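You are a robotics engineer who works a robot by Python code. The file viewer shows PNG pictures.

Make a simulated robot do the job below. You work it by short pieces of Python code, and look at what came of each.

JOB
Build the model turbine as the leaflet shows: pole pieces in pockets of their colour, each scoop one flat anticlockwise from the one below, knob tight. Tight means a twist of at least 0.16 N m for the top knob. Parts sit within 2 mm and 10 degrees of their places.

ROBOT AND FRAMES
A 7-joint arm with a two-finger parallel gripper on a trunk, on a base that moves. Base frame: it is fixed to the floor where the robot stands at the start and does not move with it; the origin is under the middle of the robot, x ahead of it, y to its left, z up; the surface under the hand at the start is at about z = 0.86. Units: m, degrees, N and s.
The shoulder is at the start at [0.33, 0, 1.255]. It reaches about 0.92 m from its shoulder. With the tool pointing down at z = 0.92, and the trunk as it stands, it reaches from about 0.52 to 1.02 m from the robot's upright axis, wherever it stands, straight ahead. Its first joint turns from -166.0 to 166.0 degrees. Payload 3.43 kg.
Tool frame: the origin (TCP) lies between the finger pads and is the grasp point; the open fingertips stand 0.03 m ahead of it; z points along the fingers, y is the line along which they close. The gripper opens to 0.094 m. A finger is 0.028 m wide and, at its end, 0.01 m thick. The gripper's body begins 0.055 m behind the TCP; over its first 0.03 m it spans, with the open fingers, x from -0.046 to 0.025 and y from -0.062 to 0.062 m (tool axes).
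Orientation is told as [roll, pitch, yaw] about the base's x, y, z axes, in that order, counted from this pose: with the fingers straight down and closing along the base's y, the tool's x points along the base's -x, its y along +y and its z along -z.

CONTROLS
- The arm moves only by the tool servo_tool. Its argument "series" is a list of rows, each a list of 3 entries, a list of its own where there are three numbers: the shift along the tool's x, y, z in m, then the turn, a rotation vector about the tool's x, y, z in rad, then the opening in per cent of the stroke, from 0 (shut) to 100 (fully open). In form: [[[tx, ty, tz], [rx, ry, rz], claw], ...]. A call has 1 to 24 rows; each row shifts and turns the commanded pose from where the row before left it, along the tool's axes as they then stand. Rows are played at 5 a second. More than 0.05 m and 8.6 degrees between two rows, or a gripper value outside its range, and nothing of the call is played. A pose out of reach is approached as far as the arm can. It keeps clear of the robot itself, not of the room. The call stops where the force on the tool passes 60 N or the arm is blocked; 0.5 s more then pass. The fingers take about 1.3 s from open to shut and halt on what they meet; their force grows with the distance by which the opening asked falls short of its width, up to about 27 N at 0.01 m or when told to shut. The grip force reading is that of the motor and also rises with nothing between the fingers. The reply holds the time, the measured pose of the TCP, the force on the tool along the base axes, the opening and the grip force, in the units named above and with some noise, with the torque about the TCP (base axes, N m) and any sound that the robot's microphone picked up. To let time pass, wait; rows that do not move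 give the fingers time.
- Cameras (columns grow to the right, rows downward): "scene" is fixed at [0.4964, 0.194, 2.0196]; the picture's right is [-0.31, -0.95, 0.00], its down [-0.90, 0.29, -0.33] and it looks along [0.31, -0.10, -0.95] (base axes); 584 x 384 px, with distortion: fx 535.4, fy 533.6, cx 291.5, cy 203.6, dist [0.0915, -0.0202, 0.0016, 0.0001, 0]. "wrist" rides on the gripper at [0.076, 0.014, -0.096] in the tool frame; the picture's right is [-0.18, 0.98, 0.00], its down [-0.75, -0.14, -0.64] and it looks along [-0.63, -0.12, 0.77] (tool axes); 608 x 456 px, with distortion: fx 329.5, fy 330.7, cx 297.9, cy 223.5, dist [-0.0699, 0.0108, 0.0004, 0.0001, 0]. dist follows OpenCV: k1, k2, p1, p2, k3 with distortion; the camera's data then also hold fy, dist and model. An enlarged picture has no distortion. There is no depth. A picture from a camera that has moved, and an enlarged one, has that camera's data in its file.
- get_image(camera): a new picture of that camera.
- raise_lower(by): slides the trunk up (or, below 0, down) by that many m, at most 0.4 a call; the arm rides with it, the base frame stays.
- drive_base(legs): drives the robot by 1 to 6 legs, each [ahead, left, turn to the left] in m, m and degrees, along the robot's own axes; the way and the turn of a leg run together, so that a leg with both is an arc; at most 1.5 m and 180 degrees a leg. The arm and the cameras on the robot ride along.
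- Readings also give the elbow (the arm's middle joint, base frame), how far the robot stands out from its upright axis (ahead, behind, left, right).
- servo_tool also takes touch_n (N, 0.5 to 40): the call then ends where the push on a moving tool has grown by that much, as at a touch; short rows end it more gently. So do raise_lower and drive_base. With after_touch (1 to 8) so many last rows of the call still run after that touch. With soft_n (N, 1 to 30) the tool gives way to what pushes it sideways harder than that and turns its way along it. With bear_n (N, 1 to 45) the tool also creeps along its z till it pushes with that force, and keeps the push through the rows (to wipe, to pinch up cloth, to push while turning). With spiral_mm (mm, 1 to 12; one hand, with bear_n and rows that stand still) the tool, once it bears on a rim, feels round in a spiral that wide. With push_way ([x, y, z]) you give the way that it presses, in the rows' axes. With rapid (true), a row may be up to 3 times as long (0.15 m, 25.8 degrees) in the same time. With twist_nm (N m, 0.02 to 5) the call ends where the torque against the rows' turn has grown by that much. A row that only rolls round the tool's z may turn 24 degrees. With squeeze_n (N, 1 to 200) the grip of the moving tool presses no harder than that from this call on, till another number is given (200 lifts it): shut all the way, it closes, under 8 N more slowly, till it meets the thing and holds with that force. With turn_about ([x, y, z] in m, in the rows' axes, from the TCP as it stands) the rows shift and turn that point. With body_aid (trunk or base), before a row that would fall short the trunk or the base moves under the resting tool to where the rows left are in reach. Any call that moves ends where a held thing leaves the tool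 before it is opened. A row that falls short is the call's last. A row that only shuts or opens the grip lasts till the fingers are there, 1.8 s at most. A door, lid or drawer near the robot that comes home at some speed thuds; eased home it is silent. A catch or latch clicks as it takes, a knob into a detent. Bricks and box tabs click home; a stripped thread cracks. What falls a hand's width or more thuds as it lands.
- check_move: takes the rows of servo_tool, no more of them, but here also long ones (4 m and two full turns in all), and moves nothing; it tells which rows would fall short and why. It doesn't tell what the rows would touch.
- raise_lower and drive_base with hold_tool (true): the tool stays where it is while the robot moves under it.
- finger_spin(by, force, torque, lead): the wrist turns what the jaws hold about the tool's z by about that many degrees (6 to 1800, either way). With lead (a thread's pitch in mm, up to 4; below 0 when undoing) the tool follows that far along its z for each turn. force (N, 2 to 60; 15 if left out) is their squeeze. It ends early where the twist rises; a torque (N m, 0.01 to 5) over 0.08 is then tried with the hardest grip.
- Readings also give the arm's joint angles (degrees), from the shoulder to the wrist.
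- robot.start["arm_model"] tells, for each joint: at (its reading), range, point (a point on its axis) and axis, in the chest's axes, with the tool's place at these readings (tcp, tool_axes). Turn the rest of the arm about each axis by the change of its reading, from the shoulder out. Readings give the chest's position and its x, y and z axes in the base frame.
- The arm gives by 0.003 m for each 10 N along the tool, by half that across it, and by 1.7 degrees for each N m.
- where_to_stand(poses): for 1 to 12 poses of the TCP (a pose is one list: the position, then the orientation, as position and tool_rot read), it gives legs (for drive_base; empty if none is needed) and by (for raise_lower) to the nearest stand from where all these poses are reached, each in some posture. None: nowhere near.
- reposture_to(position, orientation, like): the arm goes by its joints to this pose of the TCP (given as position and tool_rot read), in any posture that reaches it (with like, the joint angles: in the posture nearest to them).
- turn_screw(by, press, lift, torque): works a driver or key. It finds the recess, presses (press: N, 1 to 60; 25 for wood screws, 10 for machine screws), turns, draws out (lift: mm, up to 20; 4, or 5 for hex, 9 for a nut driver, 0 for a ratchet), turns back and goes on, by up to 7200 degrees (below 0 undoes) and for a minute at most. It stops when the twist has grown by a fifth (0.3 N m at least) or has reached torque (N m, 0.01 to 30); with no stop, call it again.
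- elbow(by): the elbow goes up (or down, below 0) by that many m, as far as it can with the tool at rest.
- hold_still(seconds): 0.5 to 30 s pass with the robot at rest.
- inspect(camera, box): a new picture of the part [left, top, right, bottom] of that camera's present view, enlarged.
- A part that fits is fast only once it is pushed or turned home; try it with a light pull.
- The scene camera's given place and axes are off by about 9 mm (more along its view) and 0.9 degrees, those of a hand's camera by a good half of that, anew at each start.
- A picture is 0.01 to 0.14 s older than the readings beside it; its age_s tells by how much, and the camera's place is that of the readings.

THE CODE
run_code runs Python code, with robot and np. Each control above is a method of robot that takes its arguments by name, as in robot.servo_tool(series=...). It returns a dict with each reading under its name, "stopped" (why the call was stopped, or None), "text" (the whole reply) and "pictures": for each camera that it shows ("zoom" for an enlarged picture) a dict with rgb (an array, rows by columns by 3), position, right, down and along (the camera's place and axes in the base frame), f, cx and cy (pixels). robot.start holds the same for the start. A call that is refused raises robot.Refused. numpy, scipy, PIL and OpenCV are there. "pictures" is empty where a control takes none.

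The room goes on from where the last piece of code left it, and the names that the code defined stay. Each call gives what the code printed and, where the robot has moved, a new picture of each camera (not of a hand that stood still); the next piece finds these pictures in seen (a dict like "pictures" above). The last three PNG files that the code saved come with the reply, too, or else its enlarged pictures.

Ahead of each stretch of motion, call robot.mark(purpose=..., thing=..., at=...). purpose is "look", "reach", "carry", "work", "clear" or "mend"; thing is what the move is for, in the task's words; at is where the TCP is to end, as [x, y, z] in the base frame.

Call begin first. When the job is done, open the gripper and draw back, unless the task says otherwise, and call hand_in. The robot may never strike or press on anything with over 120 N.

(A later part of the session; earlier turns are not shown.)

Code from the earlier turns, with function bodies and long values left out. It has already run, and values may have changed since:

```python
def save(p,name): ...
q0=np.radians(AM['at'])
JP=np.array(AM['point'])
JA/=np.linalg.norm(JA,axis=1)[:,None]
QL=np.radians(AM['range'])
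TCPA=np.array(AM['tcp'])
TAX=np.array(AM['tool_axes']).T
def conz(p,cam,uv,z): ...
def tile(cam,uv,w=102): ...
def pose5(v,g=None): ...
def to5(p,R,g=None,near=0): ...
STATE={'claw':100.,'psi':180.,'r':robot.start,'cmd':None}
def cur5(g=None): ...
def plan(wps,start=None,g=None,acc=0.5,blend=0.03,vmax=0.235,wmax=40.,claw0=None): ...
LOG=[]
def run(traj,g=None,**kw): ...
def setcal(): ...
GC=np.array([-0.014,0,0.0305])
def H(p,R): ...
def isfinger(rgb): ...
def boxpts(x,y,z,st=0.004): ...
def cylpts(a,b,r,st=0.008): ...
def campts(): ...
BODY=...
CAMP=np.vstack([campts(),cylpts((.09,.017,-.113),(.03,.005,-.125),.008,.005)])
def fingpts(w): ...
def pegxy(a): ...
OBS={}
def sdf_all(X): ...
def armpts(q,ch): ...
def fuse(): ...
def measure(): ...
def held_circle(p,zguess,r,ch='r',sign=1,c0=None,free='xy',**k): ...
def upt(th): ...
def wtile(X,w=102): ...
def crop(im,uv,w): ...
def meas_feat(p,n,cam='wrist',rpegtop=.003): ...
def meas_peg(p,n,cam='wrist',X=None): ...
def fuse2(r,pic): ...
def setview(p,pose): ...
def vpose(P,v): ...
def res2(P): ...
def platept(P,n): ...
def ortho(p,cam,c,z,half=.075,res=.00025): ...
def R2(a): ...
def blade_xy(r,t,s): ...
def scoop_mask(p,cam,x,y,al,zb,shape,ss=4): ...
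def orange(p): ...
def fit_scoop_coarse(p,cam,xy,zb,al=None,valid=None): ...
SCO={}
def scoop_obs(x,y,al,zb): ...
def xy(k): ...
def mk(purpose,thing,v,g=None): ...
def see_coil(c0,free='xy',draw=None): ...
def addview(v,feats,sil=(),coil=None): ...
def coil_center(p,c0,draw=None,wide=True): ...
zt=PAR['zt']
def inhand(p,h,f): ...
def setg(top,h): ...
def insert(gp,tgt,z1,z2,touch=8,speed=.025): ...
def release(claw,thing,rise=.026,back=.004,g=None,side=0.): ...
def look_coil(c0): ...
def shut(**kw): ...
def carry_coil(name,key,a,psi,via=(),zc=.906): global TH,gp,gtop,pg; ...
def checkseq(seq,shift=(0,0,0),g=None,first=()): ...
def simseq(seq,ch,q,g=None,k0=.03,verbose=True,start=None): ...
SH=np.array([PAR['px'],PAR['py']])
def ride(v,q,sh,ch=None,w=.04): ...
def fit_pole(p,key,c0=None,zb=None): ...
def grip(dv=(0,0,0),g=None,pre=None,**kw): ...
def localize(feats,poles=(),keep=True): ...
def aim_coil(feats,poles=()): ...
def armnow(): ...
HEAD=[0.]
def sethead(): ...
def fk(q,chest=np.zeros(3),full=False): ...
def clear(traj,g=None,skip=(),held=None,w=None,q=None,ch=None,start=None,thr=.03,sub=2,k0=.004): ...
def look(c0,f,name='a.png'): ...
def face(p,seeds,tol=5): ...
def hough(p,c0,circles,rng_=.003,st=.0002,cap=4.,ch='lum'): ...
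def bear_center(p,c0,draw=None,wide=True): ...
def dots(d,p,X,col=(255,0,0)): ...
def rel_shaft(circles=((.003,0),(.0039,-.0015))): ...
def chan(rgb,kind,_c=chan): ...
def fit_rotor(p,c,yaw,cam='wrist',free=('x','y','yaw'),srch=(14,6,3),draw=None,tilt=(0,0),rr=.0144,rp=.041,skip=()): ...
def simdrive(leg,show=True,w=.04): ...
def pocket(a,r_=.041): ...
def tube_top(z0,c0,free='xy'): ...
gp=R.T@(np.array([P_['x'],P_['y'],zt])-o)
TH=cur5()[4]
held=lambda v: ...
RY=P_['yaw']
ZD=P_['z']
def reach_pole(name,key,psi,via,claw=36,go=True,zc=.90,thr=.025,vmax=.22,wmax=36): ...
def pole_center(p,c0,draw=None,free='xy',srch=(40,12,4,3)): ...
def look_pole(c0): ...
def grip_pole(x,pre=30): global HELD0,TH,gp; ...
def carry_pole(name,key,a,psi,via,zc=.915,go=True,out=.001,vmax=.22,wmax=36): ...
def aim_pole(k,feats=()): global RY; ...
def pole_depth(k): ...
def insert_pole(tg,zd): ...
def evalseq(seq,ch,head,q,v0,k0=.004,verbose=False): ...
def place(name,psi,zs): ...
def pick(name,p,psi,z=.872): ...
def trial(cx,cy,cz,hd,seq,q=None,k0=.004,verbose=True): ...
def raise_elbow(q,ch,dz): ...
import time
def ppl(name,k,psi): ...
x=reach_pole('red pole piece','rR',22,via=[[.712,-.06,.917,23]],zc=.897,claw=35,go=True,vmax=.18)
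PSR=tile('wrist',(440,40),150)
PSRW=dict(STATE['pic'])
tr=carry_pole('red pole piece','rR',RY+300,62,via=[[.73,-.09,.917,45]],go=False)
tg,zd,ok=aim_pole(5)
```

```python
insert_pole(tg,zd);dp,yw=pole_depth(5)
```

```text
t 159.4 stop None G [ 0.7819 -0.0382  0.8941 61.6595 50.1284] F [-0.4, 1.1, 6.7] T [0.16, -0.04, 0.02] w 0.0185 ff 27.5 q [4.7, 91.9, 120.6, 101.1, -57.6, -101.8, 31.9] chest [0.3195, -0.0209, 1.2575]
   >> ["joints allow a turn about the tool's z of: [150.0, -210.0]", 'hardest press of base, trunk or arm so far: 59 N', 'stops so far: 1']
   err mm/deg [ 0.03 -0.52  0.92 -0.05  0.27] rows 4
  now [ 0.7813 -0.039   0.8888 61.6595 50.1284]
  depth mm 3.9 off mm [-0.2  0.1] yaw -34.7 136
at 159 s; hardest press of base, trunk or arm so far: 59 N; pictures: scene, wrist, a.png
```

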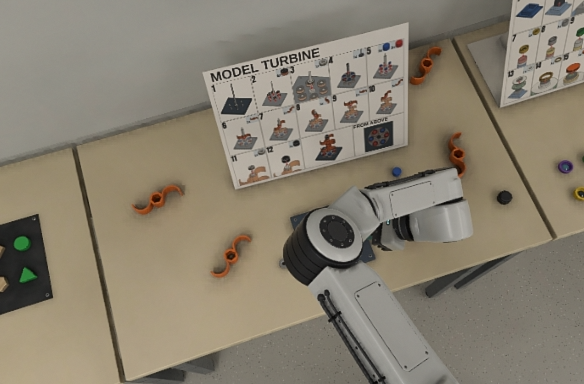

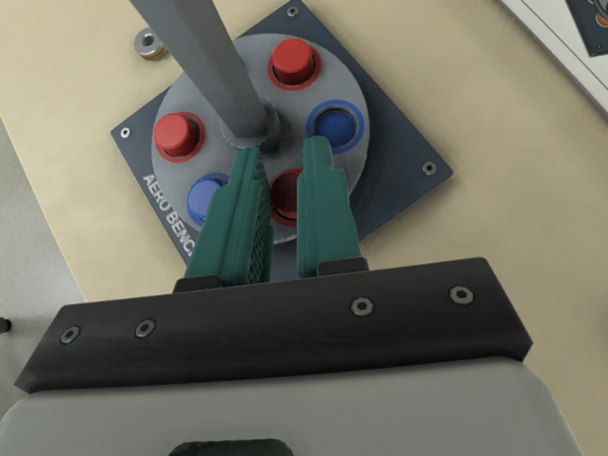

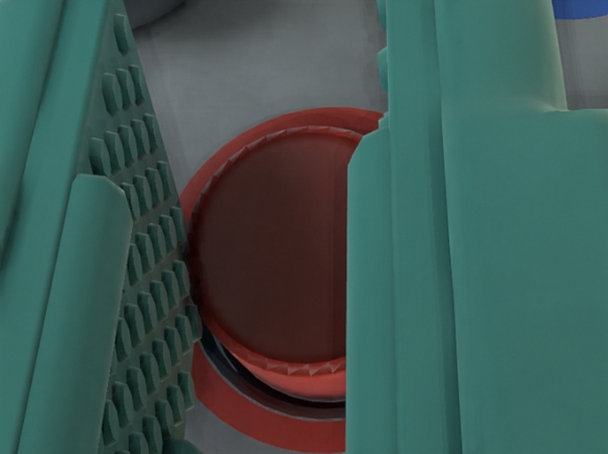

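```python
release(27,'red pole piece',rise=.02,back=.008)
OBS['pole5']=[(*pocket(RY+300),.01,.9015)]
tr=reach_pole('blue pole piece','blM',75,via=[[.80,-.085,.918,66]],zc=.897,claw=35,go=False,vmax=.2,thr=.04)
qn=np.radians(STATE['r']['joint angles']);chn=np.array(STATE['r']['chest position']);hd=np.degrees(HEAD[0]);v0=cur5()
for pb,p0 in [(75,110),(80,120)]:
    seq=[('blup',[*xy('blM'),.91,pb,50]),('bl',[*xy('blM'),.865,pb,50]),('bll',[*xy('blM'),.915,pb,50])]+ppl('k0',0,p0)
    res,wh,q=evalseq(seq,chn,hd,qn,v0,verbose=True);print((pb,p0),{k:round(v,3) for k,v in res.items()},wh)
```

```text
t 161.0 stop None G [ 0.7784 -0.0461  0.9129 61.8224 50.0921] F [0.4, -0.2, 0.1] T [-0.04, 0.0, 0.01] w 0.0255 ff 0.1 q [4.9, 93.3, 118.8, 102.5, -59.3, -103.6, 31.9] chest [0.3196, -0.021, 1.2574]
   >> ["joints allow a turn about the tool's z of: [150.0, -210.0]", 'hardest press of base, trunk or arm so far: 59 N', 'stops so far: 1']
   err mm/deg [ 0.33 -0.85 -1.22  0.16 -0.04] rows 4
clear: fing-table 6@8, fing-blM 6@8, fing-pole5 13@0, fing-rotor 20@0, fing-pole4 21@0, fing-shaft 27@0, fing-peg-90 30@0, fing-peg-150 31@0, body-sM 33@8, fing-leaflet 35@8, body-table 36@8 | ik 0.0000 margin 10 min j1 6 (j2 93) min|j6| 100 max j4 101 end [  36.   80.  112.   40.  -62. -100.   50.]
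check: every row is in reach
blup [  33.   85.  111.   46.  -63. -104.   49.] 0.0 arm 98 133
bl [  36.   80.  112.   40.  -62. -100.   50.] 0.0 arm 80 114
bll [  33.   85.  111.   47.  -63. -104.   49.] 0.0 arm 100 135
k0up [   9.   86.  111.   63.  -76. -115.   25.] 0.0024 arm 49 89
k0 [  10.   83.  112.   60.  -75. -113.   25.] 0.0 arm 30 76
k0out [  10.   85.  111.   59.  -75. -115.   26.] 0.0 arm 48 81
(75, 110) {'err': np.float64(0.002), 'mm': np.float64(0.0), 'head': np.float64(51.589), 'arm': np.float64(0.03)} {'err': 'k0up:j6', 'mm': 'k0up:j6', 'head': 'k0up', 'arm': 'k0T'}
blup [  35.   84.  111.   40.  -64. -105.   49.] 0.0 arm 99 122
bl [  39.   79.  111.   32.  -63. -101.   51.] 0.0 arm 86 103
bll [  35.   84.  111.   41.  -65. -106.   49.] 0.0 arm 101 124
k0up [  10.   86.  113.   55.  -83. -115.   22.] 0.0044 arm 50 69
k0 [  12.   83.  114.   52.  -82. -114.   22.] 0.0 arm 31 56
k0out [  12.   85.  114.   51.  -82. -115.   23.] 0.0 arm 48 61
(80, 120) {'err': np.float64(0.005), 'mm': np.float64(0.0), 'head': np.float64(51.89), 'arm': np.float64(0.031)} {'err': 'k0up:j6', 'mm': 'k0up:j6', 'head': 'blup', 'arm': 'k0T'}
at 161 s; hardest press of base, trunk or arm so far: 59 N; pictures: scene, wrist
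```

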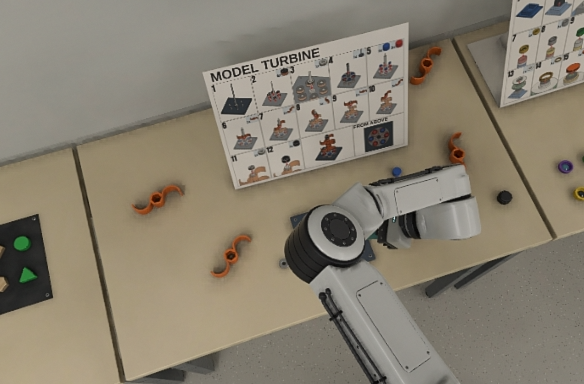

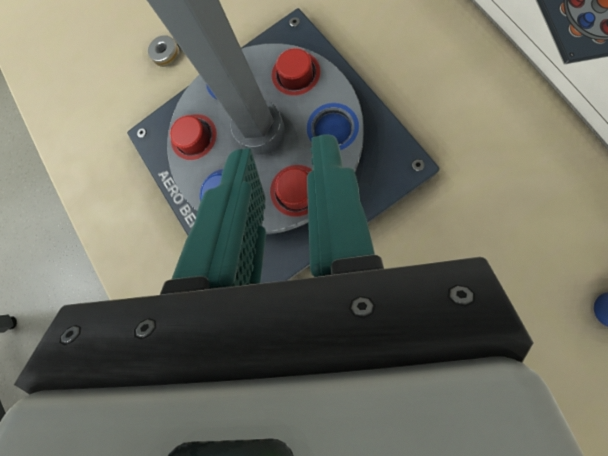

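```python
x=reach_pole('blue pole piece','blM',72,via=[[.80,-.085,.918,65]],zc=.897,claw=35,go=True,vmax=.2,thr=.04)
```

```text
clear: fing-table 6@8, fing-blM 6@8, fing-pole5 13@0, fing-rotor 20@0, fing-pole4 21@0, fing-shaft 27@0, fing-peg-90 30@0, fing-peg-150 31@0, body-sM 33@8, fing-leaflet 35@8, body-table 36@8, body-sR 39@8 | ik 0.0000 margin 10 min j1 6 (j2 93) min|j6| 100 max j4 101 end [  35.   81.  113.   44.  -61. -100.   50.]
check: every row is in reach
t 163.2 stop None G [ 0.8892 -0.1927  0.8656 72.1975 49.9684] F [-1.3, 0.7, 0.4] T [0.02, 0.03, 0.0] w 0.0335 ff 0.1 q [34.4, 80.7, 112.5, 44.1, -60.7, -99.7, 49.7] chest [0.3201, -0.0206, 1.2585]
   >> ["joints allow a turn about the tool's z of: [120.0, -230.0]", 'hardest press of base, trunk or arm so far: 59 N', 'stops so far: 1']
   err mm/deg [ 0.07  0.77  0.45  0.2  -0.03] rows 9
arm now {'sM': 86} elbow [0.6726, -0.1126, 1.1863]
  pole [ 0.8888 -0.1939  0.8595  0.0098] 74 0.76 corner rel (fwd,left,up) mm [ 1.2 -0.1  6.2]
at 163 s; hardest press of base, trunk or arm so far: 59 N; pictures: scene, wrist, a.png
```

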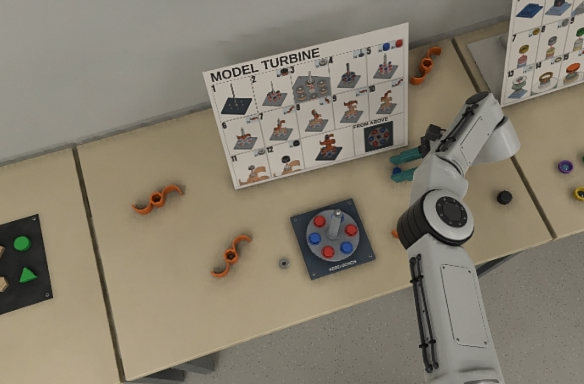

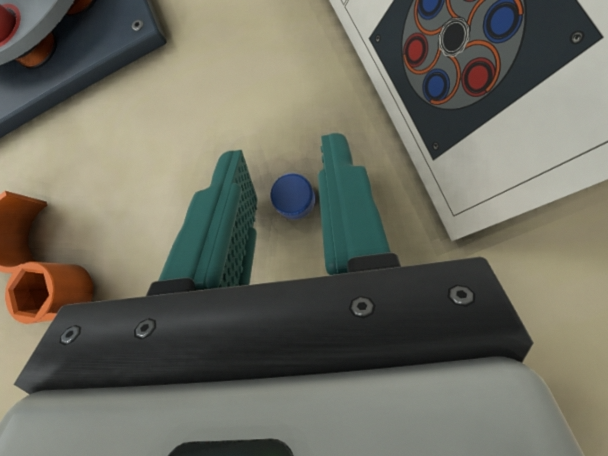

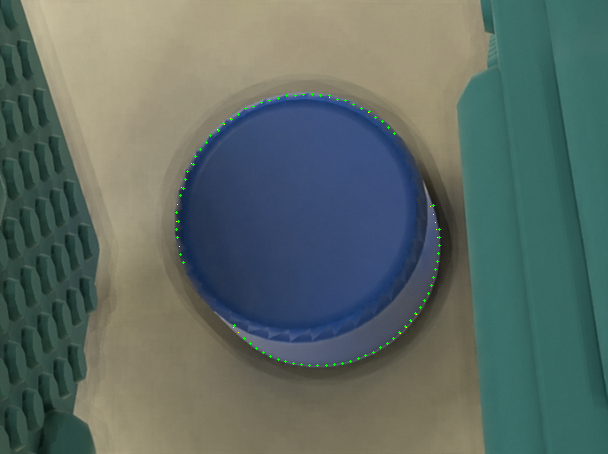

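```python
p=tile('wrist',(465,60),200);save(p,'lf.png')
grip_pole(x)
for ps in (105,115):
    tr=carry_pole('blue pole piece','blM',RY,ps,via=[[.855,-.10,.917,(72+ps)/2]],go=False)
    seat=np.array([np.r_[pocket(RY),.889,ps,TH,0],np.r_[pocket(RY),.889,ps,TH,27]])
    clear(np.vstack([tr,seat]),g=gp,w=.019,thr=.02)
```

```text
t 164.2 stop None G [ 0.8895 -0.1917  0.8667 72.2017 49.9682] F [0.8, 0.7, 1.4] T [-0.01, -0.04, 0.04] w 0.0183 ff 27.3 q [34.3, 80.8, 112.5, 44.2, -60.7, -99.7, 49.8] chest [0.3201, -0.0206, 1.2585]
   >> ['mean force: [0.06, -0.13, 0.15]', "joints allow a turn about the tool's z of: [120.0, -230.0]", 'hardest press of base, trunk or arm so far: 59 N', 'stops so far: 1']
  held [ 0.8887 -0.1937  0.8595  0.0098] {'n': 34, 'rms': 0.8615023841049856} corner rel [ 2.2 -0.1  7.2]
clear: fing-rotor 4@9, held-table 5@0, held-rotor 9@9, fing-shaft 10@9, fing-table 13@0, fing-pole5 15@9, held-peg-30 18@9, held-pole1 22@9, held-pole5 22@9, held-peg-90 23@9, arm-shaft 61@9 | ik 0.0000 margin 1 min j1 8 (j2 86) min|j6| 100 max j4 66 end [   8.   85.  112.   65.  -73. -114.   27.]
check: every row is in reach
clear: fing-rotor 1@11, fing-pole5 8@11, fing-shaft 8@11, fing-peg-30 12@10, fing-table 13@0, fing-peg-90 13@11, fing-pole1 17@11, arm-shaft 52@10, arm-rotor 69@10 | ik 0.0000 margin 1 min j1 8 (j2 86) min|j6| 100 max j4 66 end [   9.   84.  112.   64.  -72. -112.   27.]
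clear: held-table 5@0, fing-rotor 6@11, held-rotor 9@11, fing-shaft 12@11, fing-table 12@0, fing-pole5 14@11, held-peg-30 18@11, held-pole1 22@11, held-pole5 22@11, held-peg-90 23@11, fing-pole1 24@11, arm-shaft 61@11 | ik 0.0012 margin 0 min j1 10 (j2 85) min|j6| 100 max j4 59 end [  10.   85.  113.   58.  -79. -114.   24.]
check: every row is in reach
clear: fing-rotor 3@12, fing-pole5 8@13, fing-shaft 11@13, fing-peg-30 12@12, fing-peg-90 12@13, fing-table 12@0, fing-pole1 14@12, arm-shaft 51@12, arm-leaflet 67@13, arm-rotor 69@12 | ik 0.0012 margin 0 min j1 10 (j2 85) min|j6| 100 max j4 59 end [  10.   84.  114.   56.  -78. -113.   24.]
at 164 s; hardest press of base, trunk or arm so far: 59 N; pictures: scene, wrist, lf.png, a.png
```

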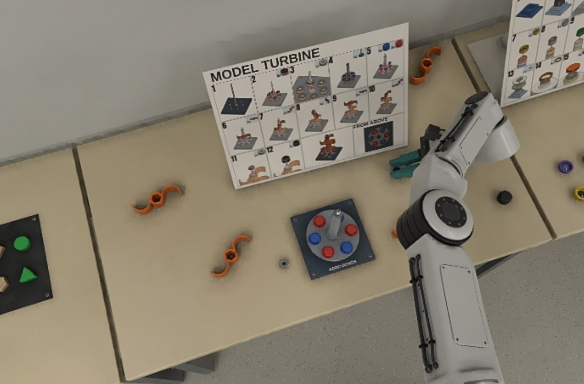

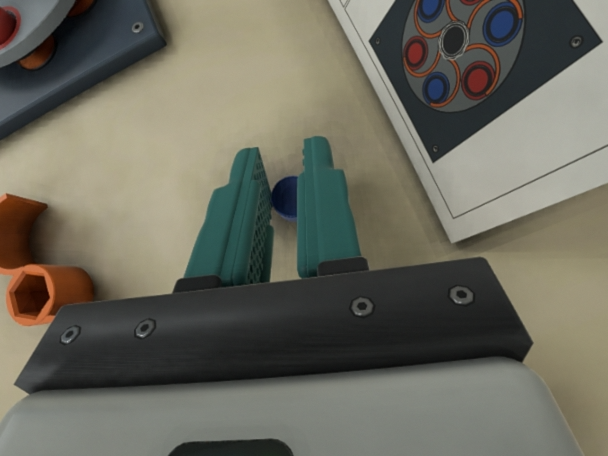

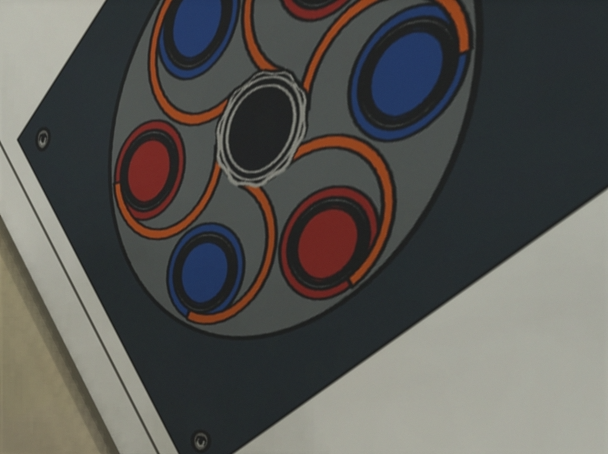

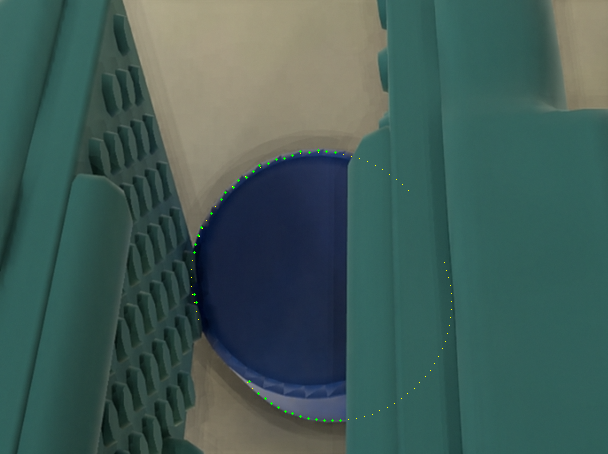

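```python
tr=carry_pole('blue pole piece','blM',RY,116,via=[[.86,-.105,.917,95]],go=True,out=.002,wmax=32)
tg,zd,ok=aim_pole(0)
```

```text
clear: held-table 5@0, fing-rotor 7@12, held-rotor 9@12, fing-table 13@0, fing-shaft 13@12, fing-pole5 14@12, held-peg-30 18@12, held-pole1 22@12, held-pole5 22@12, held-peg-90 24@12, fing-pole1 24@12, arm-shaft 61@12 | ik 0.0012 margin 0 min j1 10 (j2 85) min|j6| 100 max j4 58 end [  10.   85.  113.   56.  -80. -114.   23.]
check: every row is in reach
t 167.2 stop None G [  0.8181  -0.0211   0.909  115.9306  50.259 ] F [0.1, 0.1, -0.4] T [0.0, -0.03, 0.01] w 0.0183 ff 27.4 q [12.5, 88.1, 121.3, 56.0, -87.6, -109.9, 23.0] chest [0.3201, -0.0205, 1.2585]
   >> ["joints allow a turn about the tool's z of: [150.0, -190.0]", 'hardest press of base, trunk or arm so far: 59 N', 'stops so far: 1']
   err mm/deg [-1.09 -0.85 -0.21 -0.07  0.29] rows 13
arm now {'shaft': 74, 'rotor': 91, 'leaflet': 69} elbow [0.6872, 0.0326, 1.2268]
  rotor {'x': np.float64(0.7833), 'y': np.float64(0.0024), 'z': np.float64(0.8937), 'yaw': np.float64(-34.4794)} {'n': 126, 'rms': 0.19, 'sd': {'x': np.float64(6e-05), 'y': np.float64(5e-05), 'z': np.float64(0.00013), 'yaw': np.float64(0.0008)}}
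  pole [  0.8189  -0.0231   0.9018 115.9306  50.259 ] refit [ 0.8188 -0.0233  0.9018  0.0098] 27 target [ 0.8171 -0.0208] off mm [-1.7893  2.2277]
at 167 s; hardest press of base, trunk or arm so far: 59 N; pictures: scene, wrist, c.png, a.png
```

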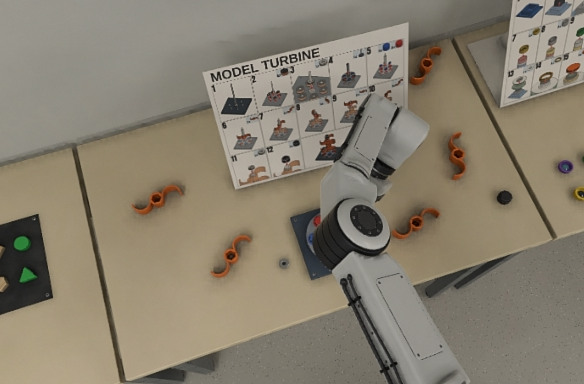

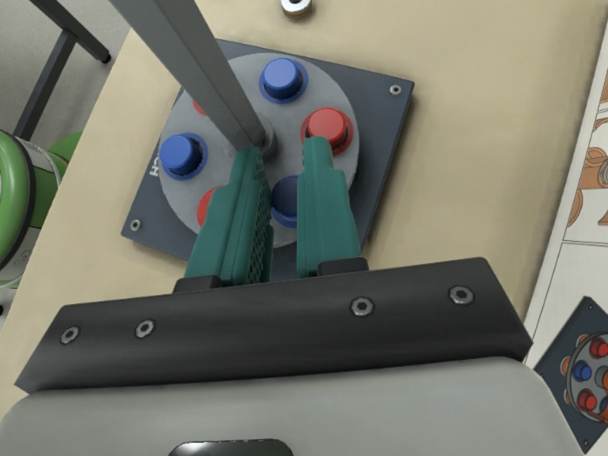

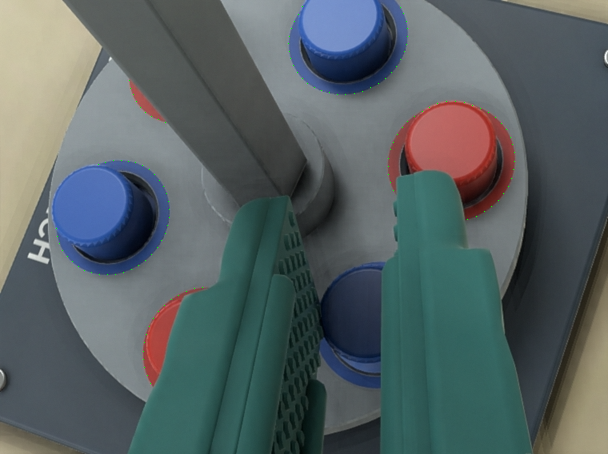

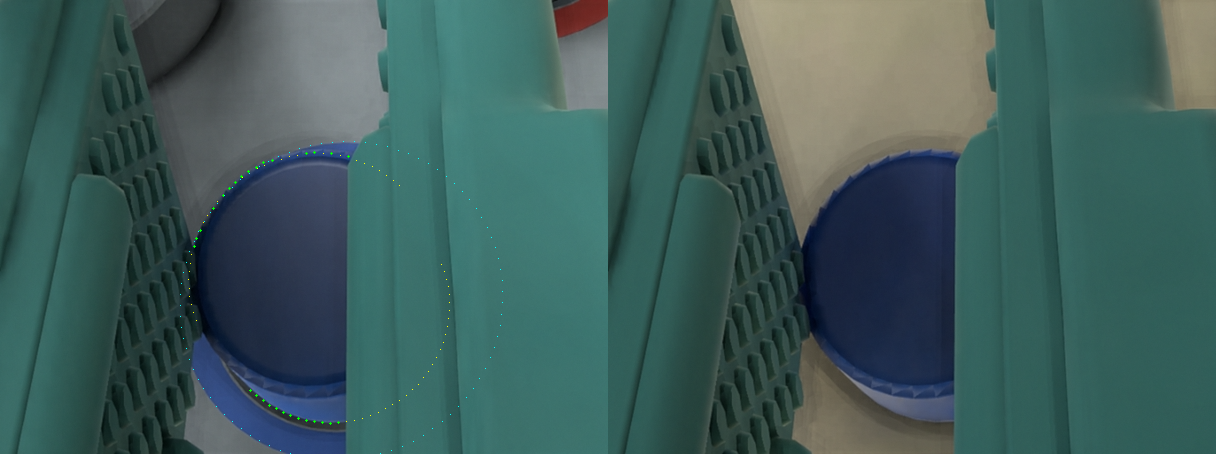

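```python
insert_pole(tg,zd);dp,yw=pole_depth(0)
```

```text
t 168.4 stop None G [  0.8165  -0.0185   0.8959 115.9146  50.0026] F [-0.4, -0.4, 2.8] T [0.02, 0.06, 0.05] w 0.0183 ff 27.3 q [12.2, 86.9, 121.4, 55.9, -86.8, -108.9, 22.6] chest [0.3199, -0.0206, 1.2586]
   >> ["joints allow a turn about the tool's z of: [150.0, -190.0]", 'hardest press of base, trunk or arm so far: 59 N', 'stops so far: 1']
   err mm/deg [ 0.25  0.31  0.19 -0.02 -0.26] rows 4
  now [  0.8174  -0.0205   0.8887 115.9146  50.0026]
  depth mm 4.2 off mm [-0.3  0.3] yaw -34.3 127
at 168 s; hardest press of base, trunk or arm so far: 59 N; pictures: scene, wrist, a.png
```

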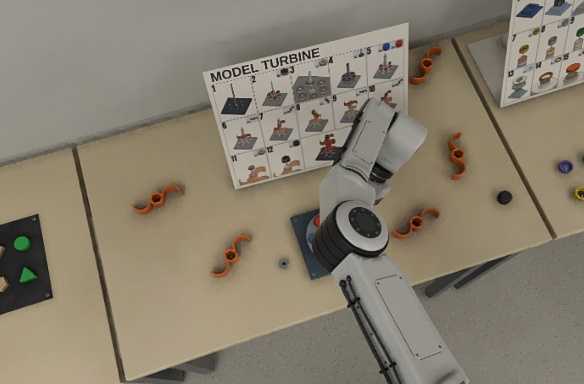

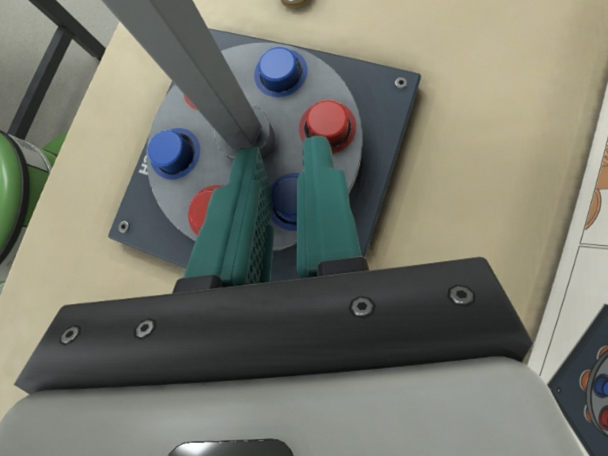

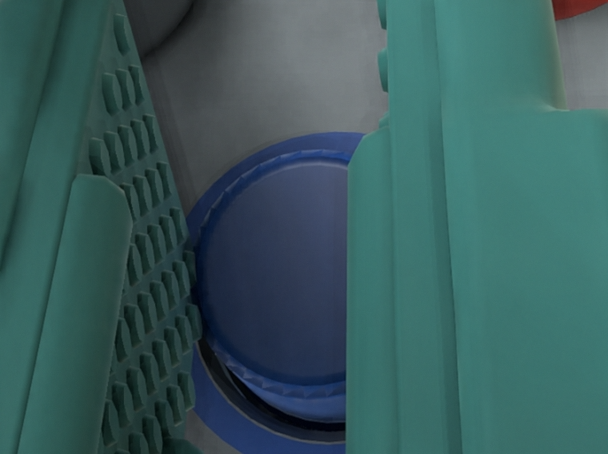

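```python
release(26,'blue pole piece',rise=.02,back=.01,side=-.003)
OBS['pole0']=[(*pocket(RY),.01,.9015)]
p=wtile(np.r_[SH,ZD]+[0.005,0,0],250);setview(p,STATE['pose']);d=p['rgb'].copy()
P_,i=fit_rotor(p,[*SH,ZD],RY,free=('x','y','z','yaw'),rr=.01447,draw=d);save(dict(rgb=d),'c.png')
print({k_:round(P_[k_],4) for k_ in('x','y','z','yaw')},i,RY)
print(STATE['r']['text'])
```

```text
t 170.0 stop None G [  0.823   -0.0268   0.9149 115.9803  49.9659] F [0.3, 0.7, 0.2] T [0.03, 0.03, 0.01] w 0.0245 ff 0.0 q [12.9, 88.3, 120.1, 55.2, -87.1, -110.7, 23.4] chest [0.32, -0.0205, 1.2585]
   >> ["joints allow a turn about the tool's z of: [140.0, -190.0]", 'hardest press of base, trunk or arm so far: 59 N', 'stops so far: 1']
   err mm/deg [-0.62 -0.65 -0.99  0.07 -0.04] rows 4
{'x': np.float64(0.7839), 'y': np.float64(0.0019), 'z': np.float64(0.8928), 'yaw': np.float64(-34.1494)} {'n': 161, 'rms': 0.18, 'sd': {'x': np.float64(5e-05), 'y': np.float64(5e-05), 'z': np.float64(0.00012), 'yaw': np.float64(0.00072)}} -34.47935583382448
t: 170.0
position: [0.8286, -0.0396, 0.9453]
tool_rot: [0.1, 50.0, -64.0]
force: [0.3, 0.7, 0.2]
ft_torque: [0.03, 0.03, 0.01]
width: 0.0245
finger_force: 0.0
joint angles: [12.9, 88.3, 120.1, 55.2, -87.1, -110.7, 23.4]
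elbow: [0.6896, 0.0263, 1.2298]
joints allow a turn about the tool's z of: [140.0, -190.0]
trunk travel left (down, up): [-0.453, 0.157]
robot x, y, heading: [0.0209, -0.1612, 25.0]
stands out: [0.895, 0.45, 0.343, 0.449]
chest position: [0.32, -0.0205, 1.2585]
chest axes: [[0.9058, 0.4236, -0.0002], [-0.4236, 0.9058, 0.0], [0.0002, 0.0001, 1.0]]
hardest press of base, trunk or arm so far: 59 N
stops so far: 1
at 170 s; hardest press of base, trunk or arm so far: 59 N; pictures: scene, wrist, c.png
```

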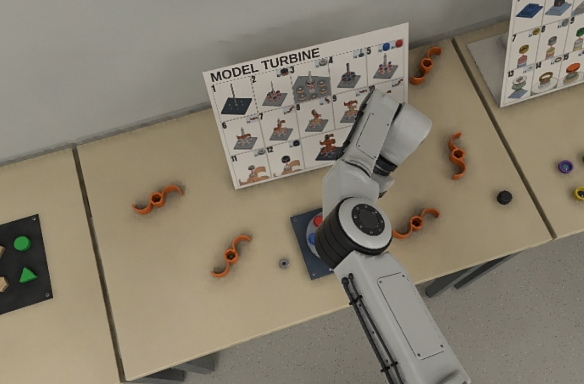

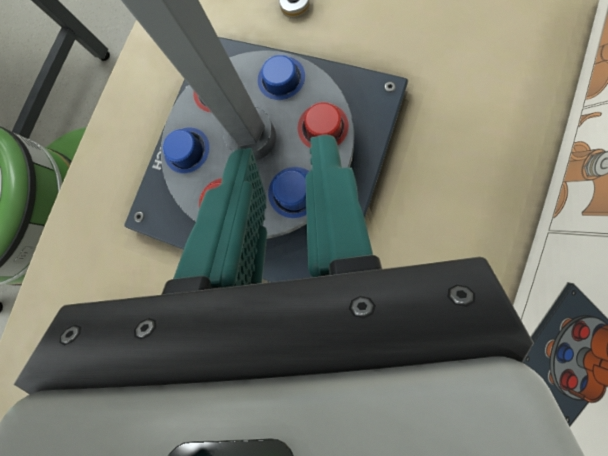

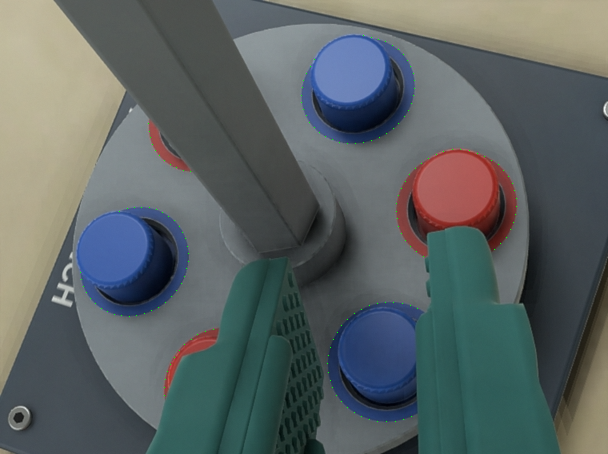

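```python
RY=-34.3
print(JP.round(4),JA.round(3),TCPA,np.degrees(q0).round(1))
for t,r,po in LOG[-16:]:
    print(t,r['joint angles'],r['chest position'],to5(*po,near=40).round(4))
p=STATE['pic'];setview(p,STATE['pose'])
for z in (0,.2,.4,.6): print(z,conz(p,'wrist',(40,180),z),conz(p,'wrist',(85,130),z),conz(p,'wrist',(108,58),z))
```

```text
[[-0.0003  0.      0.1003]
 [-0.0003  0.      0.0003]
 [ 0.1063  0.0306  0.0097]
 [ 0.3627  0.0699  0.0498]
 [ 0.3839 -0.0256  0.1038]
 [ 0.2882 -0.2153  0.199 ]
 [ 0.2882 -0.2153  0.129 ]] [[ 0.     0.    -1.   ]
 [ 0.276 -0.961  0.   ]
 [ 0.958  0.275  0.085]
 [ 0.205 -0.447 -0.871]
 [-0.143 -0.894  0.425]
 [-0.987  0.158  0.   ]
 [ 0.     0.    -1.   ]] [ 0.2882 -0.2153 -0.006 ] [ -16.    94.8   60.9  110.3 -105.8 -115.2  -99.1]
145.7 [-29.5, 80.1, 119.5, 131.5, -15.1, -93.1, 68.0] [0.3237, 0.2075, 1.253] [ 0.7052  0.3859  0.8649 42.9666 49.9376]
146.9 [-31.9, 85.7, 112.2, 141.0, -23.3, -98.4, 68.6] [0.3237, 0.2075, 1.253] [ 0.6814  0.3808  0.9321 42.9164 49.8651]
148.5 [-31.9, 85.7, 112.2, 141.0, -23.3, -98.4, 68.6] [0.3201, -0.0203, 1.2536] [ 0.7153  0.0254  0.9321 23.7461 49.8422]
149.9 [-23.3, 80.6, 111.2, 132.5, -22.5, -101.1, 68.2] [0.3203, -0.02, 1.2536] [ 0.7461 -0.0162  0.9084 25.165  49.8179]
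151.6 [-23.1, 79.7, 112.8, 131.1, -20.9, -100.1, 67.9] [0.3203, -0.02, 1.2535] [ 0.7486 -0.0153  0.8948 25.1423 49.9617]
152.9 [-23.0, 80.8, 110.4, 133.8, -23.3, -102.5, 68.0] [0.3203, -0.02, 1.2536] [ 0.741  -0.0182  0.9145 25.1493 49.8323]
155.0 [11.9, 83.1, 123.4, 127.2, -33.8, -110.0, 36.5] [0.3206, -0.02, 1.2561] [ 0.6722 -0.1383  0.865  21.9595 49.9672]
155.7 [11.9, 83.1, 123.3, 127.2, -33.8, -109.9, 36.5] [0.3206, -0.02, 1.256] [ 0.6724 -0.1384  0.8648 21.9508 49.9329]
158.3 [4.1, 93.6, 119.7, 102.4, -58.9, -102.1, 32.2] [0.3196, -0.0209, 1.2574] [ 0.7814 -0.037   0.9085 61.7046 49.8542]
159.4 [4.7, 91.9, 120.6, 101.1, -57.6, -101.8, 31.9] [0.3195, -0.0209, 1.2575] [ 0.7819 -0.0382  0.8941 61.6595 50.1284]
161.0 [4.9, 93.3, 118.8, 102.5, -59.3, -103.6, 31.9] [0.3196, -0.021, 1.2574] [ 0.7784 -0.0461  0.9129 61.8224 50.0921]
163.2 [34.4, 80.7, 112.5, 44.1, -60.7, -99.7, 49.7] [0.3201, -0.0206, 1.2585] [ 0.8892 -0.1927  0.8656 72.1975 49.9684]
164.2 [34.3, 80.8, 112.5, 44.2, -60.7, -99.7, 49.8] [0.3201, -0.0206, 1.2585] [ 0.8895 -0.1917  0.8667 72.2017 49.9682]
167.2 [12.5, 88.1, 121.3, 56.0, -87.6, -109.9, 23.0] [0.3201, -0.0205, 1.2585] [  0.8181  -0.0211   0.909  115.9306  50.259 ]
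168.4 [12.2, 86.9, 121.4, 55.9, -86.8, -108.9, 22.6] [0.3199, -0.0206, 1.2586] [  0.8165  -0.0185   0.8959 115.9146  50.0026]
170.0 [12.9, 88.3, 120.1, 55.2, -87.1, -110.7, 23.4] [0.32, -0.0205, 1.2585] [  0.823   -0.0268   0.9149 115.9803  49.9659]
0 [-0.3927 -0.0976  0.    ] [-0.2832  0.15    0.    ] [-0.3298  0.4688  0.    ]
0.2 [-0.1582 -0.0898  0.2   ] [-0.0692  0.1113  0.2   ] [-0.1071  0.3704  0.2   ]
0.4 [ 0.0763 -0.082   0.4   ] [0.1447 0.0727 0.4   ] [0.1157 0.272  0.4   ]
0.6 [ 0.3108 -0.0743  0.6   ] [0.3587 0.0341 0.6   ] [0.3384 0.1736 0.6   ]
at 170 s; hardest press of base, trunk or arm so far: 59 N; pictures: none, as the robot has not moved
```

```python
def rot3(a,t):
    x,y,z=a;c,s=np.cos(t),np.sin(t);C=1-c
    return np.array([[c+x*x*C,x*y*C-z*s,x*z*C+y*s],[y*x*C+z*s,c+y*y*C,y*z*C-x*s],[z*x*C-y*s,z*y*C+x*s,c+z*z*C]])
JAn=JA/np.linalg.norm(JA,axis=1)[:,None]
def fk2(q,ch,hd):
    R=rot3((0,0,1.),hd);t=np.array(ch,float);pts=np.empty((7,3));axs=np.empty((7,3))
    for i in range(7):
        pts[i]=R@JP[i]+t;axs[i]=R@JAn[i];Ri=rot3(JAn[i],q[i]-q0[i]);t=t+R@(JP[i]-Ri@JP[i]);R=R@Ri
    return R@TCPA+t,R@TAX,pts,axs
def jac(pp,pts,axs):
    d=pp-pts;return np.vstack([np.array([axs[:,1]*d[:,2]-axs[:,2]*d[:,1],axs[:,2]*d[:,0]-axs[:,0]*d[:,2],axs[:,0]*d[:,1]-axs[:,1]*d[:,0]]),.3*axs.T])
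NS=dict(k=.1,m=15.)
def step2(p,R,q,ch,hd,dt=.1,it=4):
    """one controller step: least-norm motion, a push off the limits in the null space, hard limits kept by the free joints"""
    q=q.copy();m=np.radians(NS['m'])
    for n in range(it+4):
        pp,RR,pts,axs=fk2(q,ch,hd);E=R@RR.T;e=np.r_[p-pp,.15*np.array([E[2,1]-E[1,2],E[0,2]-E[2,0],E[1,0]-E[0,1]])]
        if n>0 and np.abs(e).max()<5e-5: break
        J=jac(pp,pts,axs);Ji=J.T@np.linalg.inv(J@J.T+1e-5*np.eye(6));dq=Ji@e
        if n==0:
            g=np.maximum(0,1-(q-QL[:,0])/m)-np.maximum(0,1-(QL[:,1]-q)/m);dq+=(g-Ji@(J@g))*NS['k']*dt*10
        bad=(q+dq>QL[:,1])|(q+dq<QL[:,0])
        if bad.any():
            fix=np.where(bad,np.clip(q+dq,QL[:,0],QL[:,1])-q,0);J2=J*(~bad);dq=fix+J2.T@np.linalg.solve(J2@J2.T+1e-4*np.eye(6),e-J@fix)
        dq*=min(1,.25/(np.abs(dq).max()+1e-9));q=np.clip(q+dq,QL[:,0],QL[:,1])
    return q,np.linalg.norm(e)
def simtraj(tr,v0,q,ch,hd,g=None,tail=3):
    Q=[];E=[];V=[];a=np.array(v0[:5],float)
    for b in list(tr)+[tr[-1]]*tail:
        for t in(.5,1):
            v=a+(b[:5]-a)*t;q,e=step2(*pose5(v,g),q,ch,hd);Q.append(q);E.append(e);V.append(np.r_[v,b[5]])
        a=b[:5]
    return np.array(Q),np.array(E),np.array(V)
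LG={round(t,1):(r,po) for t,r,po in LOG}
def st(t): r,po=LG[t];return to5(*po,near=40),np.radians(r['joint angles']),np.array(r['chest position'])
cases=[]
v,q,ch=st(152.9);e,qe,che=st(155.0);cases.append((plan([dict(v=[.712,-.06,.917,23,50],blend=.04),dict(v=[*e[:2],.897,22,50],blend=.02),dict(v=e,speed=.07)],start=v,vmax=.18,wmax=36),v,q,che,qe))
v,q,ch=st(155.7);e,qe,che=st(158.3);cases.append((plan([dict(v=[*v[:2],.9205,22,50],blend=.025),dict(v=[.73,-.09,.9225,45,50],blend=.04),dict(v=[*e[:2],.9215,62,50],blend=.012,speed=.15),dict(v=e,speed=.06)],start=v,vmax=.22,wmax=36),v,q,che,qe))
v,q,ch=st(161.0);e,qe,che=st(163.2);cases.append((plan([dict(v=[.80,-.085,.918,65,50],blend=.04),dict(v=[*e[:2],.897,72,50],blend=.02),dict(v=e,speed=.07)],start=v,vmax=.2,wmax=36),v,q,che,qe))
v,q,ch=st(164.2);e,qe,che=st(167.2);cases.append((plan([dict(v=[*v[:2],.922,72,50],blend=.025),dict(v=[.86,-.105,.924,95,50],blend=.04),dict(v=[*e[:2],.923,116,50],blend=.012,speed=.15),dict(v=e,speed=.06)],start=v,vmax=.22,wmax=32),v,q,che,qe))
v,q,ch=st(168.4);e,qe,che=st(170.0);cases.append((plan([dict(v=e)],start=v),v,q,che,qe))
v,q,ch=st(148.5);e,qe,che=st(149.9);cases.append((plan([dict(v=e)],start=v),v,q,che,qe))
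hd=HEAD[0]
for m in (5,8,12,15):
  for k in (0,.01,.03,.1,.3):
    NS.update(k=k,m=m);out=[]
    for tr,v,q,ch,qe in cases:
        Q,E,V=simtraj(tr,v,q,ch,hd);out.append(np.degrees(Q[-1]-qe)[5])
    print(m,k,np.round(out,1))
```

```text
5 0 [-3.6 -8.5  0.1 -4.5  0.3 -0.3]
5 0.01 [-3.3 -7.9  0.1 -3.9  0.3 -0.3]
5 0.03 [-2.7 -7.1  0.1 -2.9  0.4 -0.3]
5 0.1 [-0.9 -6.2  0.1 -0.6  0.5 -0.3]
5 0.3 [ 0.1 -5.7  0.1  0.2  0.7 -0.3]
8 0 [-3.6 -8.5  0.1 -4.5  0.3 -0.3]
8 0.01 [-3.3 -7.1  0.1 -3.8  0.5 -0.3]
8 0.03 [-2.6 -5.5  0.1 -2.7  1.1 -0.3]
8 0.1 [ 0.  -3.7  0.1  1.2  2.3 -0.3]
8 0.3 [ 2.8 -2.6  0.1  2.9  3.5 -0.2]
12 0 [-3.6 -8.5  0.1 -4.5  0.3 -0.3]
12 0.01 [-3.2 -6.6  0.2 -3.8  0.7 -0.3]
12 0.03 [-2.5 -3.9  0.3 -2.6  1.6 -0.3]
12 0.1 [ 0.7 -0.6  0.7  2.9  3.8 -0.2]
12 0.3 [ 5.9  1.4  1.1  6.7  6.7 -0. ]
15 0 [-3.6 -8.5  0.1 -4.5  0.3 -0.3]
15 0.01 [-3.2 -6.4  0.3 -3.8  0.8 -0.2]
15 0.03 [-2.4 -3.1  0.7 -2.5  1.8 -0.2]
15 0.1 [1.  1.7 1.7 4.  4.6 0. ]
15 0.3 [7.8 4.2 2.6 6.8 7.3 0.5]
at 170 s; hardest press of base, trunk or arm so far: 59 N; pictures: none, as the robot has not moved
```

```python
NS.update(k=.1,m=8)
tt=np.linspace(0,np.pi,60)
def scoop_clear(X,x,y,al,zb):
    L=(X[:,:2]-[x,y])@R2(al);dz=np.maximum(X[:,2]-(zb+.025),zb-X[:,2]);best=np.full(len(X),1.)
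    for s in(1,-1):
        u=L*s-[.034,0];rr=np.hypot(*u.T)
        a=np.where(u[:,1]>=0,np.abs(rr-.02025),np.minimum(np.hypot(u[:,0]-.02025,u[:,1]),np.hypot(u[:,0]+.02025,u[:,1])))-.00125
        best=np.minimum(best,np.hypot(np.maximum(a,0),np.maximum(dz,0))+np.minimum(np.maximum(a,dz),0))
    return best
def fpts(w):
    out=[]
    for s in(1,-1):
        f=np.vstack([boxpts((-.014,.014),(w/2,w/2+.0105),(.008,.0305),.001),boxpts((-.014,.014),(w/2,w/2+.0155),(-.036,.008),.0015)]);out.append(f*[1,s,1])
    return np.vstack(out)
FP={w:fpts(w) for w in(.028,.038)}
# grip given by the point of the finger's middle line (x=0) at 'zt_' in the tool, lying on the hub axis 'dep' below the hub top
for th,gx,gz,dep in[(50,-.006,.0225,.002),(50,-.006,.0225,.008),(50,-.004,.021,.006),(40,-.004,.021,.006),(30,-.002,.020,.005),(30,-.002,.020,.008),(15,0,.02,.007),(0,0,.02,.007)]:
    row=[]
    for dl in(-20,-10,0,10,25,40,50,55,60,70):
        p,R=pose5([0,0,.026-dep,dl,th],(gx,0,gz));row.append(min(scoop_clear(FP[w]@R.T+p,0,0,0,0).min() for w in FP)*1000)
    G=p+R@GC;print(th,gx,gz,dep,'G behind %.1f below top %.1f'%(-(G[:2]@R2(dl)[:,0])*1000,(.026-G[2])*1000),np.round(row,1))
```

```text
50 -0.006 0.0225 0.002 G behind -1.0 below top 13.3 [-1.2  0.3  2.3  5.2  6.9  3.9  2.2  1.5  0.8 -0.2]
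50 -0.006 0.0225 0.008 G behind -1.0 below top 19.3 [-1.2 -1.2 -1.   1.8  6.9  3.9  2.2  1.5  0.8 -0.6]
50 -0.004 0.021 0.006 G behind -0.8 below top 19.8 [-1.2 -1.2 -1.   1.5  6.9  3.9  2.2  1.5  0.8 -0.7]
40 -0.004 0.021 0.006 G behind 1.6 below top 19.7 [-1.2 -1.2 -1.1  2.6  6.9  3.9  2.2  1.5  0.8 -0.7]
30 -0.002 0.02 0.005 G behind 5.1 below top 20.1 [-1.2 -1.2 -1.1  3.1  6.9  3.9  2.2  1.5  0.8 -0.4]
30 -0.002 0.02 0.008 G behind 5.1 below top 23.1 [-1.2 -1.2 -1.1  3.1  6.9  3.9  2.2  1.5  0.8 -0.4]
15 0 0.02 0.007 G behind 10.8 below top 20.8 [-1.2 -1.2  1.1  4.8  6.9  3.9  2.2  1.5  0.8 -0.2]
0 0 0.02 0.007 G behind 14.0 below top 17.5 [-1.2 -0.4  2.9  6.4  7.   3.9  2.2  1.5  0.8 -0.1]
at 170 s; hardest press of base, trunk or arm so far: 59 N; pictures: none, as the robot has not moved
```

```python
ZS0=.905
def gsc(th,dep=None):
    gx=np.interp(th,[0,15,30,40,50],[0,0,-.002,-.004,-.005]);gz=np.interp(th,[0,30,50],[.02,.02,.0215]);dep=np.interp(th,[0,15,30,50],[.008,.006,.004,.005]) if dep is None else dep
    return np.array([gx,0,gz])-upt(th)*(.026-dep)
def seg(a,b,r,st=.025):
    n=int(np.linalg.norm(b-a)/st)+2;return np.c_[a+np.outer(np.linspace(0,1,n),b-a),np.full(n,r)]
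def armsph(pts,ax):
    w=pts[5]+ax[5]*np.dot(pts[4]-pts[5],ax[5])
    return np.vstack([seg(pts[1],pts[3],.06),seg(pts[3]-ax[3]*.04,pts[3]+ax[3]*.04,.066),seg(pts[4],w,.045),seg(pts[5]-(w-pts[5])*.4,pts[5]+(w-pts[5])*1.3,.05)])
def boxd(Q): return np.linalg.norm(np.maximum(Q,0),axis=1)+np.minimum(Q.max(1),0)
def envd(X,top):
    r=X[:,3] if X.shape[1]>3 else 0;rr=np.hypot(X[:,0]-SH[0],X[:,1]-SH[1])
    T_=np.minimum(np.minimum(boxd(np.c_[rr-.058,X[:,2]-top]),boxd(np.c_[rr-.0102,X[:,2]-1.037])),boxd(np.c_[rr-.004,X[:,2]-1.0595]))
    xf=.9504+(X[:,1]+.25)*.037+(X[:,2]-zt)*.563
    return dict(T=(T_-r).min(),L=(boxd(np.c_[(xf-X[:,0])*.87,X[:,1]-.177,-.258-X[:,1],X[:,2]-1.125])-r).min(),R=(boxd(np.c_[(.96+(X[:,2]-zt)*.5-X[:,0])*.87,X[:,1]+.49,X[:,2]-1.15])-r).min(),W=(1.19-X[:,0]-r).min())
BC=np.vstack([BODY[::5],CAMP[::3]])
class Sim:
    def __init__(s,o=None):
        if o is not None: s.__dict__={k:(v.copy() if hasattr(v,'copy') else v) for k,v in o.__dict__.items()};return
        s.q=np.radians(STATE['r']['joint angles']);s.ch=np.array(STATE['r']['chest position']);s.hd=float(HEAD[0]);s.p,s.R=STATE['pose'];s.psi=STATE['psi'];s.top=.902;s.log=[]
    def v(s,g=None): return to5(s.p,s.R,g=g,near=s.psi)
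    def rec(s,name,states):
        m=dict(err=0,head=99,mm=99)
        for q,ch,hd,e in states:
            p,R,pts,ax=fk2(q,ch,hd);qd=np.degrees(q);m['err']=max(m['err'],e);m['head']=min(m['head'],max(qd[0]+43,(82-qd[1])*1.5))
            mg=np.degrees(np.minimum(q-QL[:,0],QL[:,1]-q))
            if mg.min()<m['mm']: m['mm']=mg.min();m['j']=mg.argmin()+1
            for pre,X in(('a',armsph(pts,ax)),('b',BC@R.T+p)):
                for k,d in envd(X,s.top).items(): m[pre+k]=min(m.get(pre+k,9),d)
        m['q']=qd;m['name']=name;s.log.append(m);return m
    def move(s,name,wps,g=None):
        v0=s.v(g);tr=plan([w if isinstance(w,dict) else dict(v=w) for w in wps],start=v0,g=g,claw0=0,wmax=36)
        Q,E,V=simtraj(tr,v0,s.q,s.ch,s.hd,g,tail=1);s.q=Q[-1];s.p,s.R=pose5(tr[-1],g);s.psi=tr[-1][3]
        return s.rec(name,[(q,s.ch,s.hd,e) for q,e in zip(Q,E)])
    def drive(s,leg,name='drive'):
        B=s.ch[:2]-.33*np.array([np.cos(s.hd),np.sin(s.hd)]);n=12;S_=[];h0=s.hd;ch0=s.ch.copy()
        for i in range(n):
            dh=np.radians(leg[2])/n;B=B+R2(np.degrees(s.hd+dh/2))@np.array(leg[:2])/n;s.hd+=dh
            s.ch=np.r_[B+.33*np.array([np.cos(s.hd),np.sin(s.hd)]),s.ch[2]];S_.append((s.q,s.ch,s.hd,0))
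        Rz=rot3((0,0,1.),s.hd-h0);s.p=s.ch+Rz@(s.p-ch0);s.R=Rz@s.R;s.psi+=leg[2];return s.rec(name,S_)
    def legto(s,cx,cy,hd):
        h=np.radians(hd);B0=s.ch[:2]-.33*np.array([np.cos(s.hd),np.sin(s.hd)]);B1=np.array([cx,cy])-.33*np.array([np.cos(h),np.sin(h)]);dh=h-s.hd
        k=1 if abs(dh)<1e-6 else (dh/2)/np.sin(dh/2);return [*(R2(-np.degrees(s.hd+dh/2))@(B1-B0)*k).round(4).tolist(),round(float(np.degrees(dh)),2)]
    def trunk(s,dz): s.ch=s.ch+[0,0,dz];s.p=s.p+[0,0,dz]
    def elbow(s,dz):
        z1=fk2(s.q,s.ch,s.hd)[2][3][2]+dz
        for i in range(300):
            pp,RR,pts,axs=fk2(s.q,s.ch,s.hd)
            if (pts[3][2]-z1)*np.sign(dz)>=0: break
            n=np.linalg.svd(jac(pp,pts,axs))[2][-1];n*=np.sign(dz*np.dot(n[:3],np.cross(axs[:3],pts[3]-pts[:3])[:,2]))
            qq=s.q+n*.02
            if (qq>QL[:,1]-.03).any() or (qq<QL[:,0]+.03).any(): break
            s.q,_=step2(s.p,s.R,qq,s.ch,s.hd,dt=0)
    def pick(s,key,psi,th,via=()):
        g=gsc(th);S=SCO[key][:2];return s.move('pick '+key,[dict(v=w,blend=.05) for w in via]+[dict(v=[*S,zt+.04,psi,th],blend=.02),dict(v=[*S,zt,psi,th],speed=.08)],g)
    def place(s,n,psi,th,via=(),lift=True):
        g=gsc(th);c=s.v(g);u=c[:2]-SH;u/=np.linalg.norm(u);z=ZS0+.026*(n-1);f=R2(psi)[:,0]
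        s.move('top%d'%n,([dict(v=[*c[:2],zt+.06,c[3],th],blend=.04)] if lift else [])+[dict(v=w,blend=.05) for w in via]+[dict(v=[*(SH+.075*u),1.072,psi-.15*(psi-c[3]),th],blend=.03),dict(v=[*SH,1.069,psi,th])],g)
        s.move('seat%d'%n,[dict(v=[*SH,z,psi,th],speed=.07)],g);s.top=z+.026
        if th>20: return s.move('out%d'%n,[dict(v=[*(SH-.008*f),z+.026,psi,th],blend=.015),[*(SH-.055*f),z+.04,psi,th]],g)
        return s.move('out%d'%n,[[*SH,1.062,psi,th]],g)
    def show(s,i0=0):
        for m in s.log[i0:]:
            print('%-9s'%m['name'],m['q'].round(0).astype(int),'err %.0f head %.0f mm %.0f(j%d)'%(m['err']*1000,m['head'],m['mm'],m['j']),{k:round(v*1000) for k,v in m.items() if k[0] in 'ab' and len(k)==2 and v<.06})
        print('   chest',s.ch.round(3),'hd %.0f'%np.degrees(s.hd),'G',s.v().round(3))
print(SCO)
t0=time.time()
s=Sim();s.pick('sR',105,50,via=[[.815,-.09,.915,110,50]]);s.place(1,100,50)
s.pick('sM',15,50,via=[[.82,-.2,.93,60,50]]);s.place(2,12.4,50);s.show();print(time.time()-t0)
s=Sim();s.pick('sM',20,50,via=[[.84,-.12,.92,90,50]]);s.place(1,77,50);s.pick('sR',105,50);s.place(2,100,50);s.show()
```

```text
{'s3': array([ 0.994 ,  0.3502, 86.9   ]), 'sL': array([  0.8139,   0.2267, 113.55  ]), 'sR': array([ 0.7571, -0.1846, 90.6247]), 'sF': array([  1.1293,  -0.363 , 116.15  ]), 'sM': array([  0.8808,  -0.337 , 148.3391])}
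pick sR   [  32   85  126   55  -95 -107   14] err 0 head 57 mm 4(j6) {}
top1      [   5  117  125   87  -99 -105   27] err 0 head 48 mm 5(j6) {}
seat1     [ 10  99 133  79 -91 -97  21] err 0 head 48 mm 8(j2) {'bT': 17}
out1      [  15  101  130   76  -95 -102   22] err 0 head 53 mm 13(j6) {'bT': 19}
pick sM   [ 41  95 133  71 -57 -68  57] err 0 head 59 mm 13(j6) {}
top2      [-30 118 101 134 -50 -70  71] err 0 head 13 mm 0(j2) {}
seat2     [-23  99 118 131 -27 -77  65] err 0 head 13 mm 7(j2) {'bT': 29}
out2      [-24 103 113 142 -32 -86  62] err 0 head 19 mm 5(j4) {'bT': 30}
   chest [ 0.32  -0.02   1.258] hd 25 G [ 0.732 -0.009  0.979 12.4   50.   ]
0.6083683967590332
pick sM   [ 41  92 128  68 -56 -74  59] err 0 head 57 mm 5(j6) {}
top1      [   0  117  117  102  -85 -101   35] err 0 head 43 mm 6(j2) {}
seat1     [  6  99 128  94 -73 -96  26] err 0 head 43 mm 7(j2) {'bT': 17}
out1      [  10  102  124   95  -78 -101   24] err 0 head 49 mm 14(j6) {'bT': 19}
pick sR   [  32   85  125   55  -94 -107   14] err 0 head 54 mm 5(j6) {}
top2      [   5  117  125   87  -99 -105   27] err 0 head 48 mm 4(j6) {}
seat2     [  9 102 132  81 -92 -98  21] err 0 head 48 mm 8(j2) {'bT': 29}
out2      [  15  104  129   77  -96 -103   22] err 0 head 52 mm 12(j6) {'bT': 30}
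   chest [ 0.32  -0.02   1.258] hd 25 G [  0.794  -0.051   0.979 100.     50.   ]
at 170 s; hardest press of base, trunk or arm so far: 59 N; pictures: none, as the robot has not moved
```

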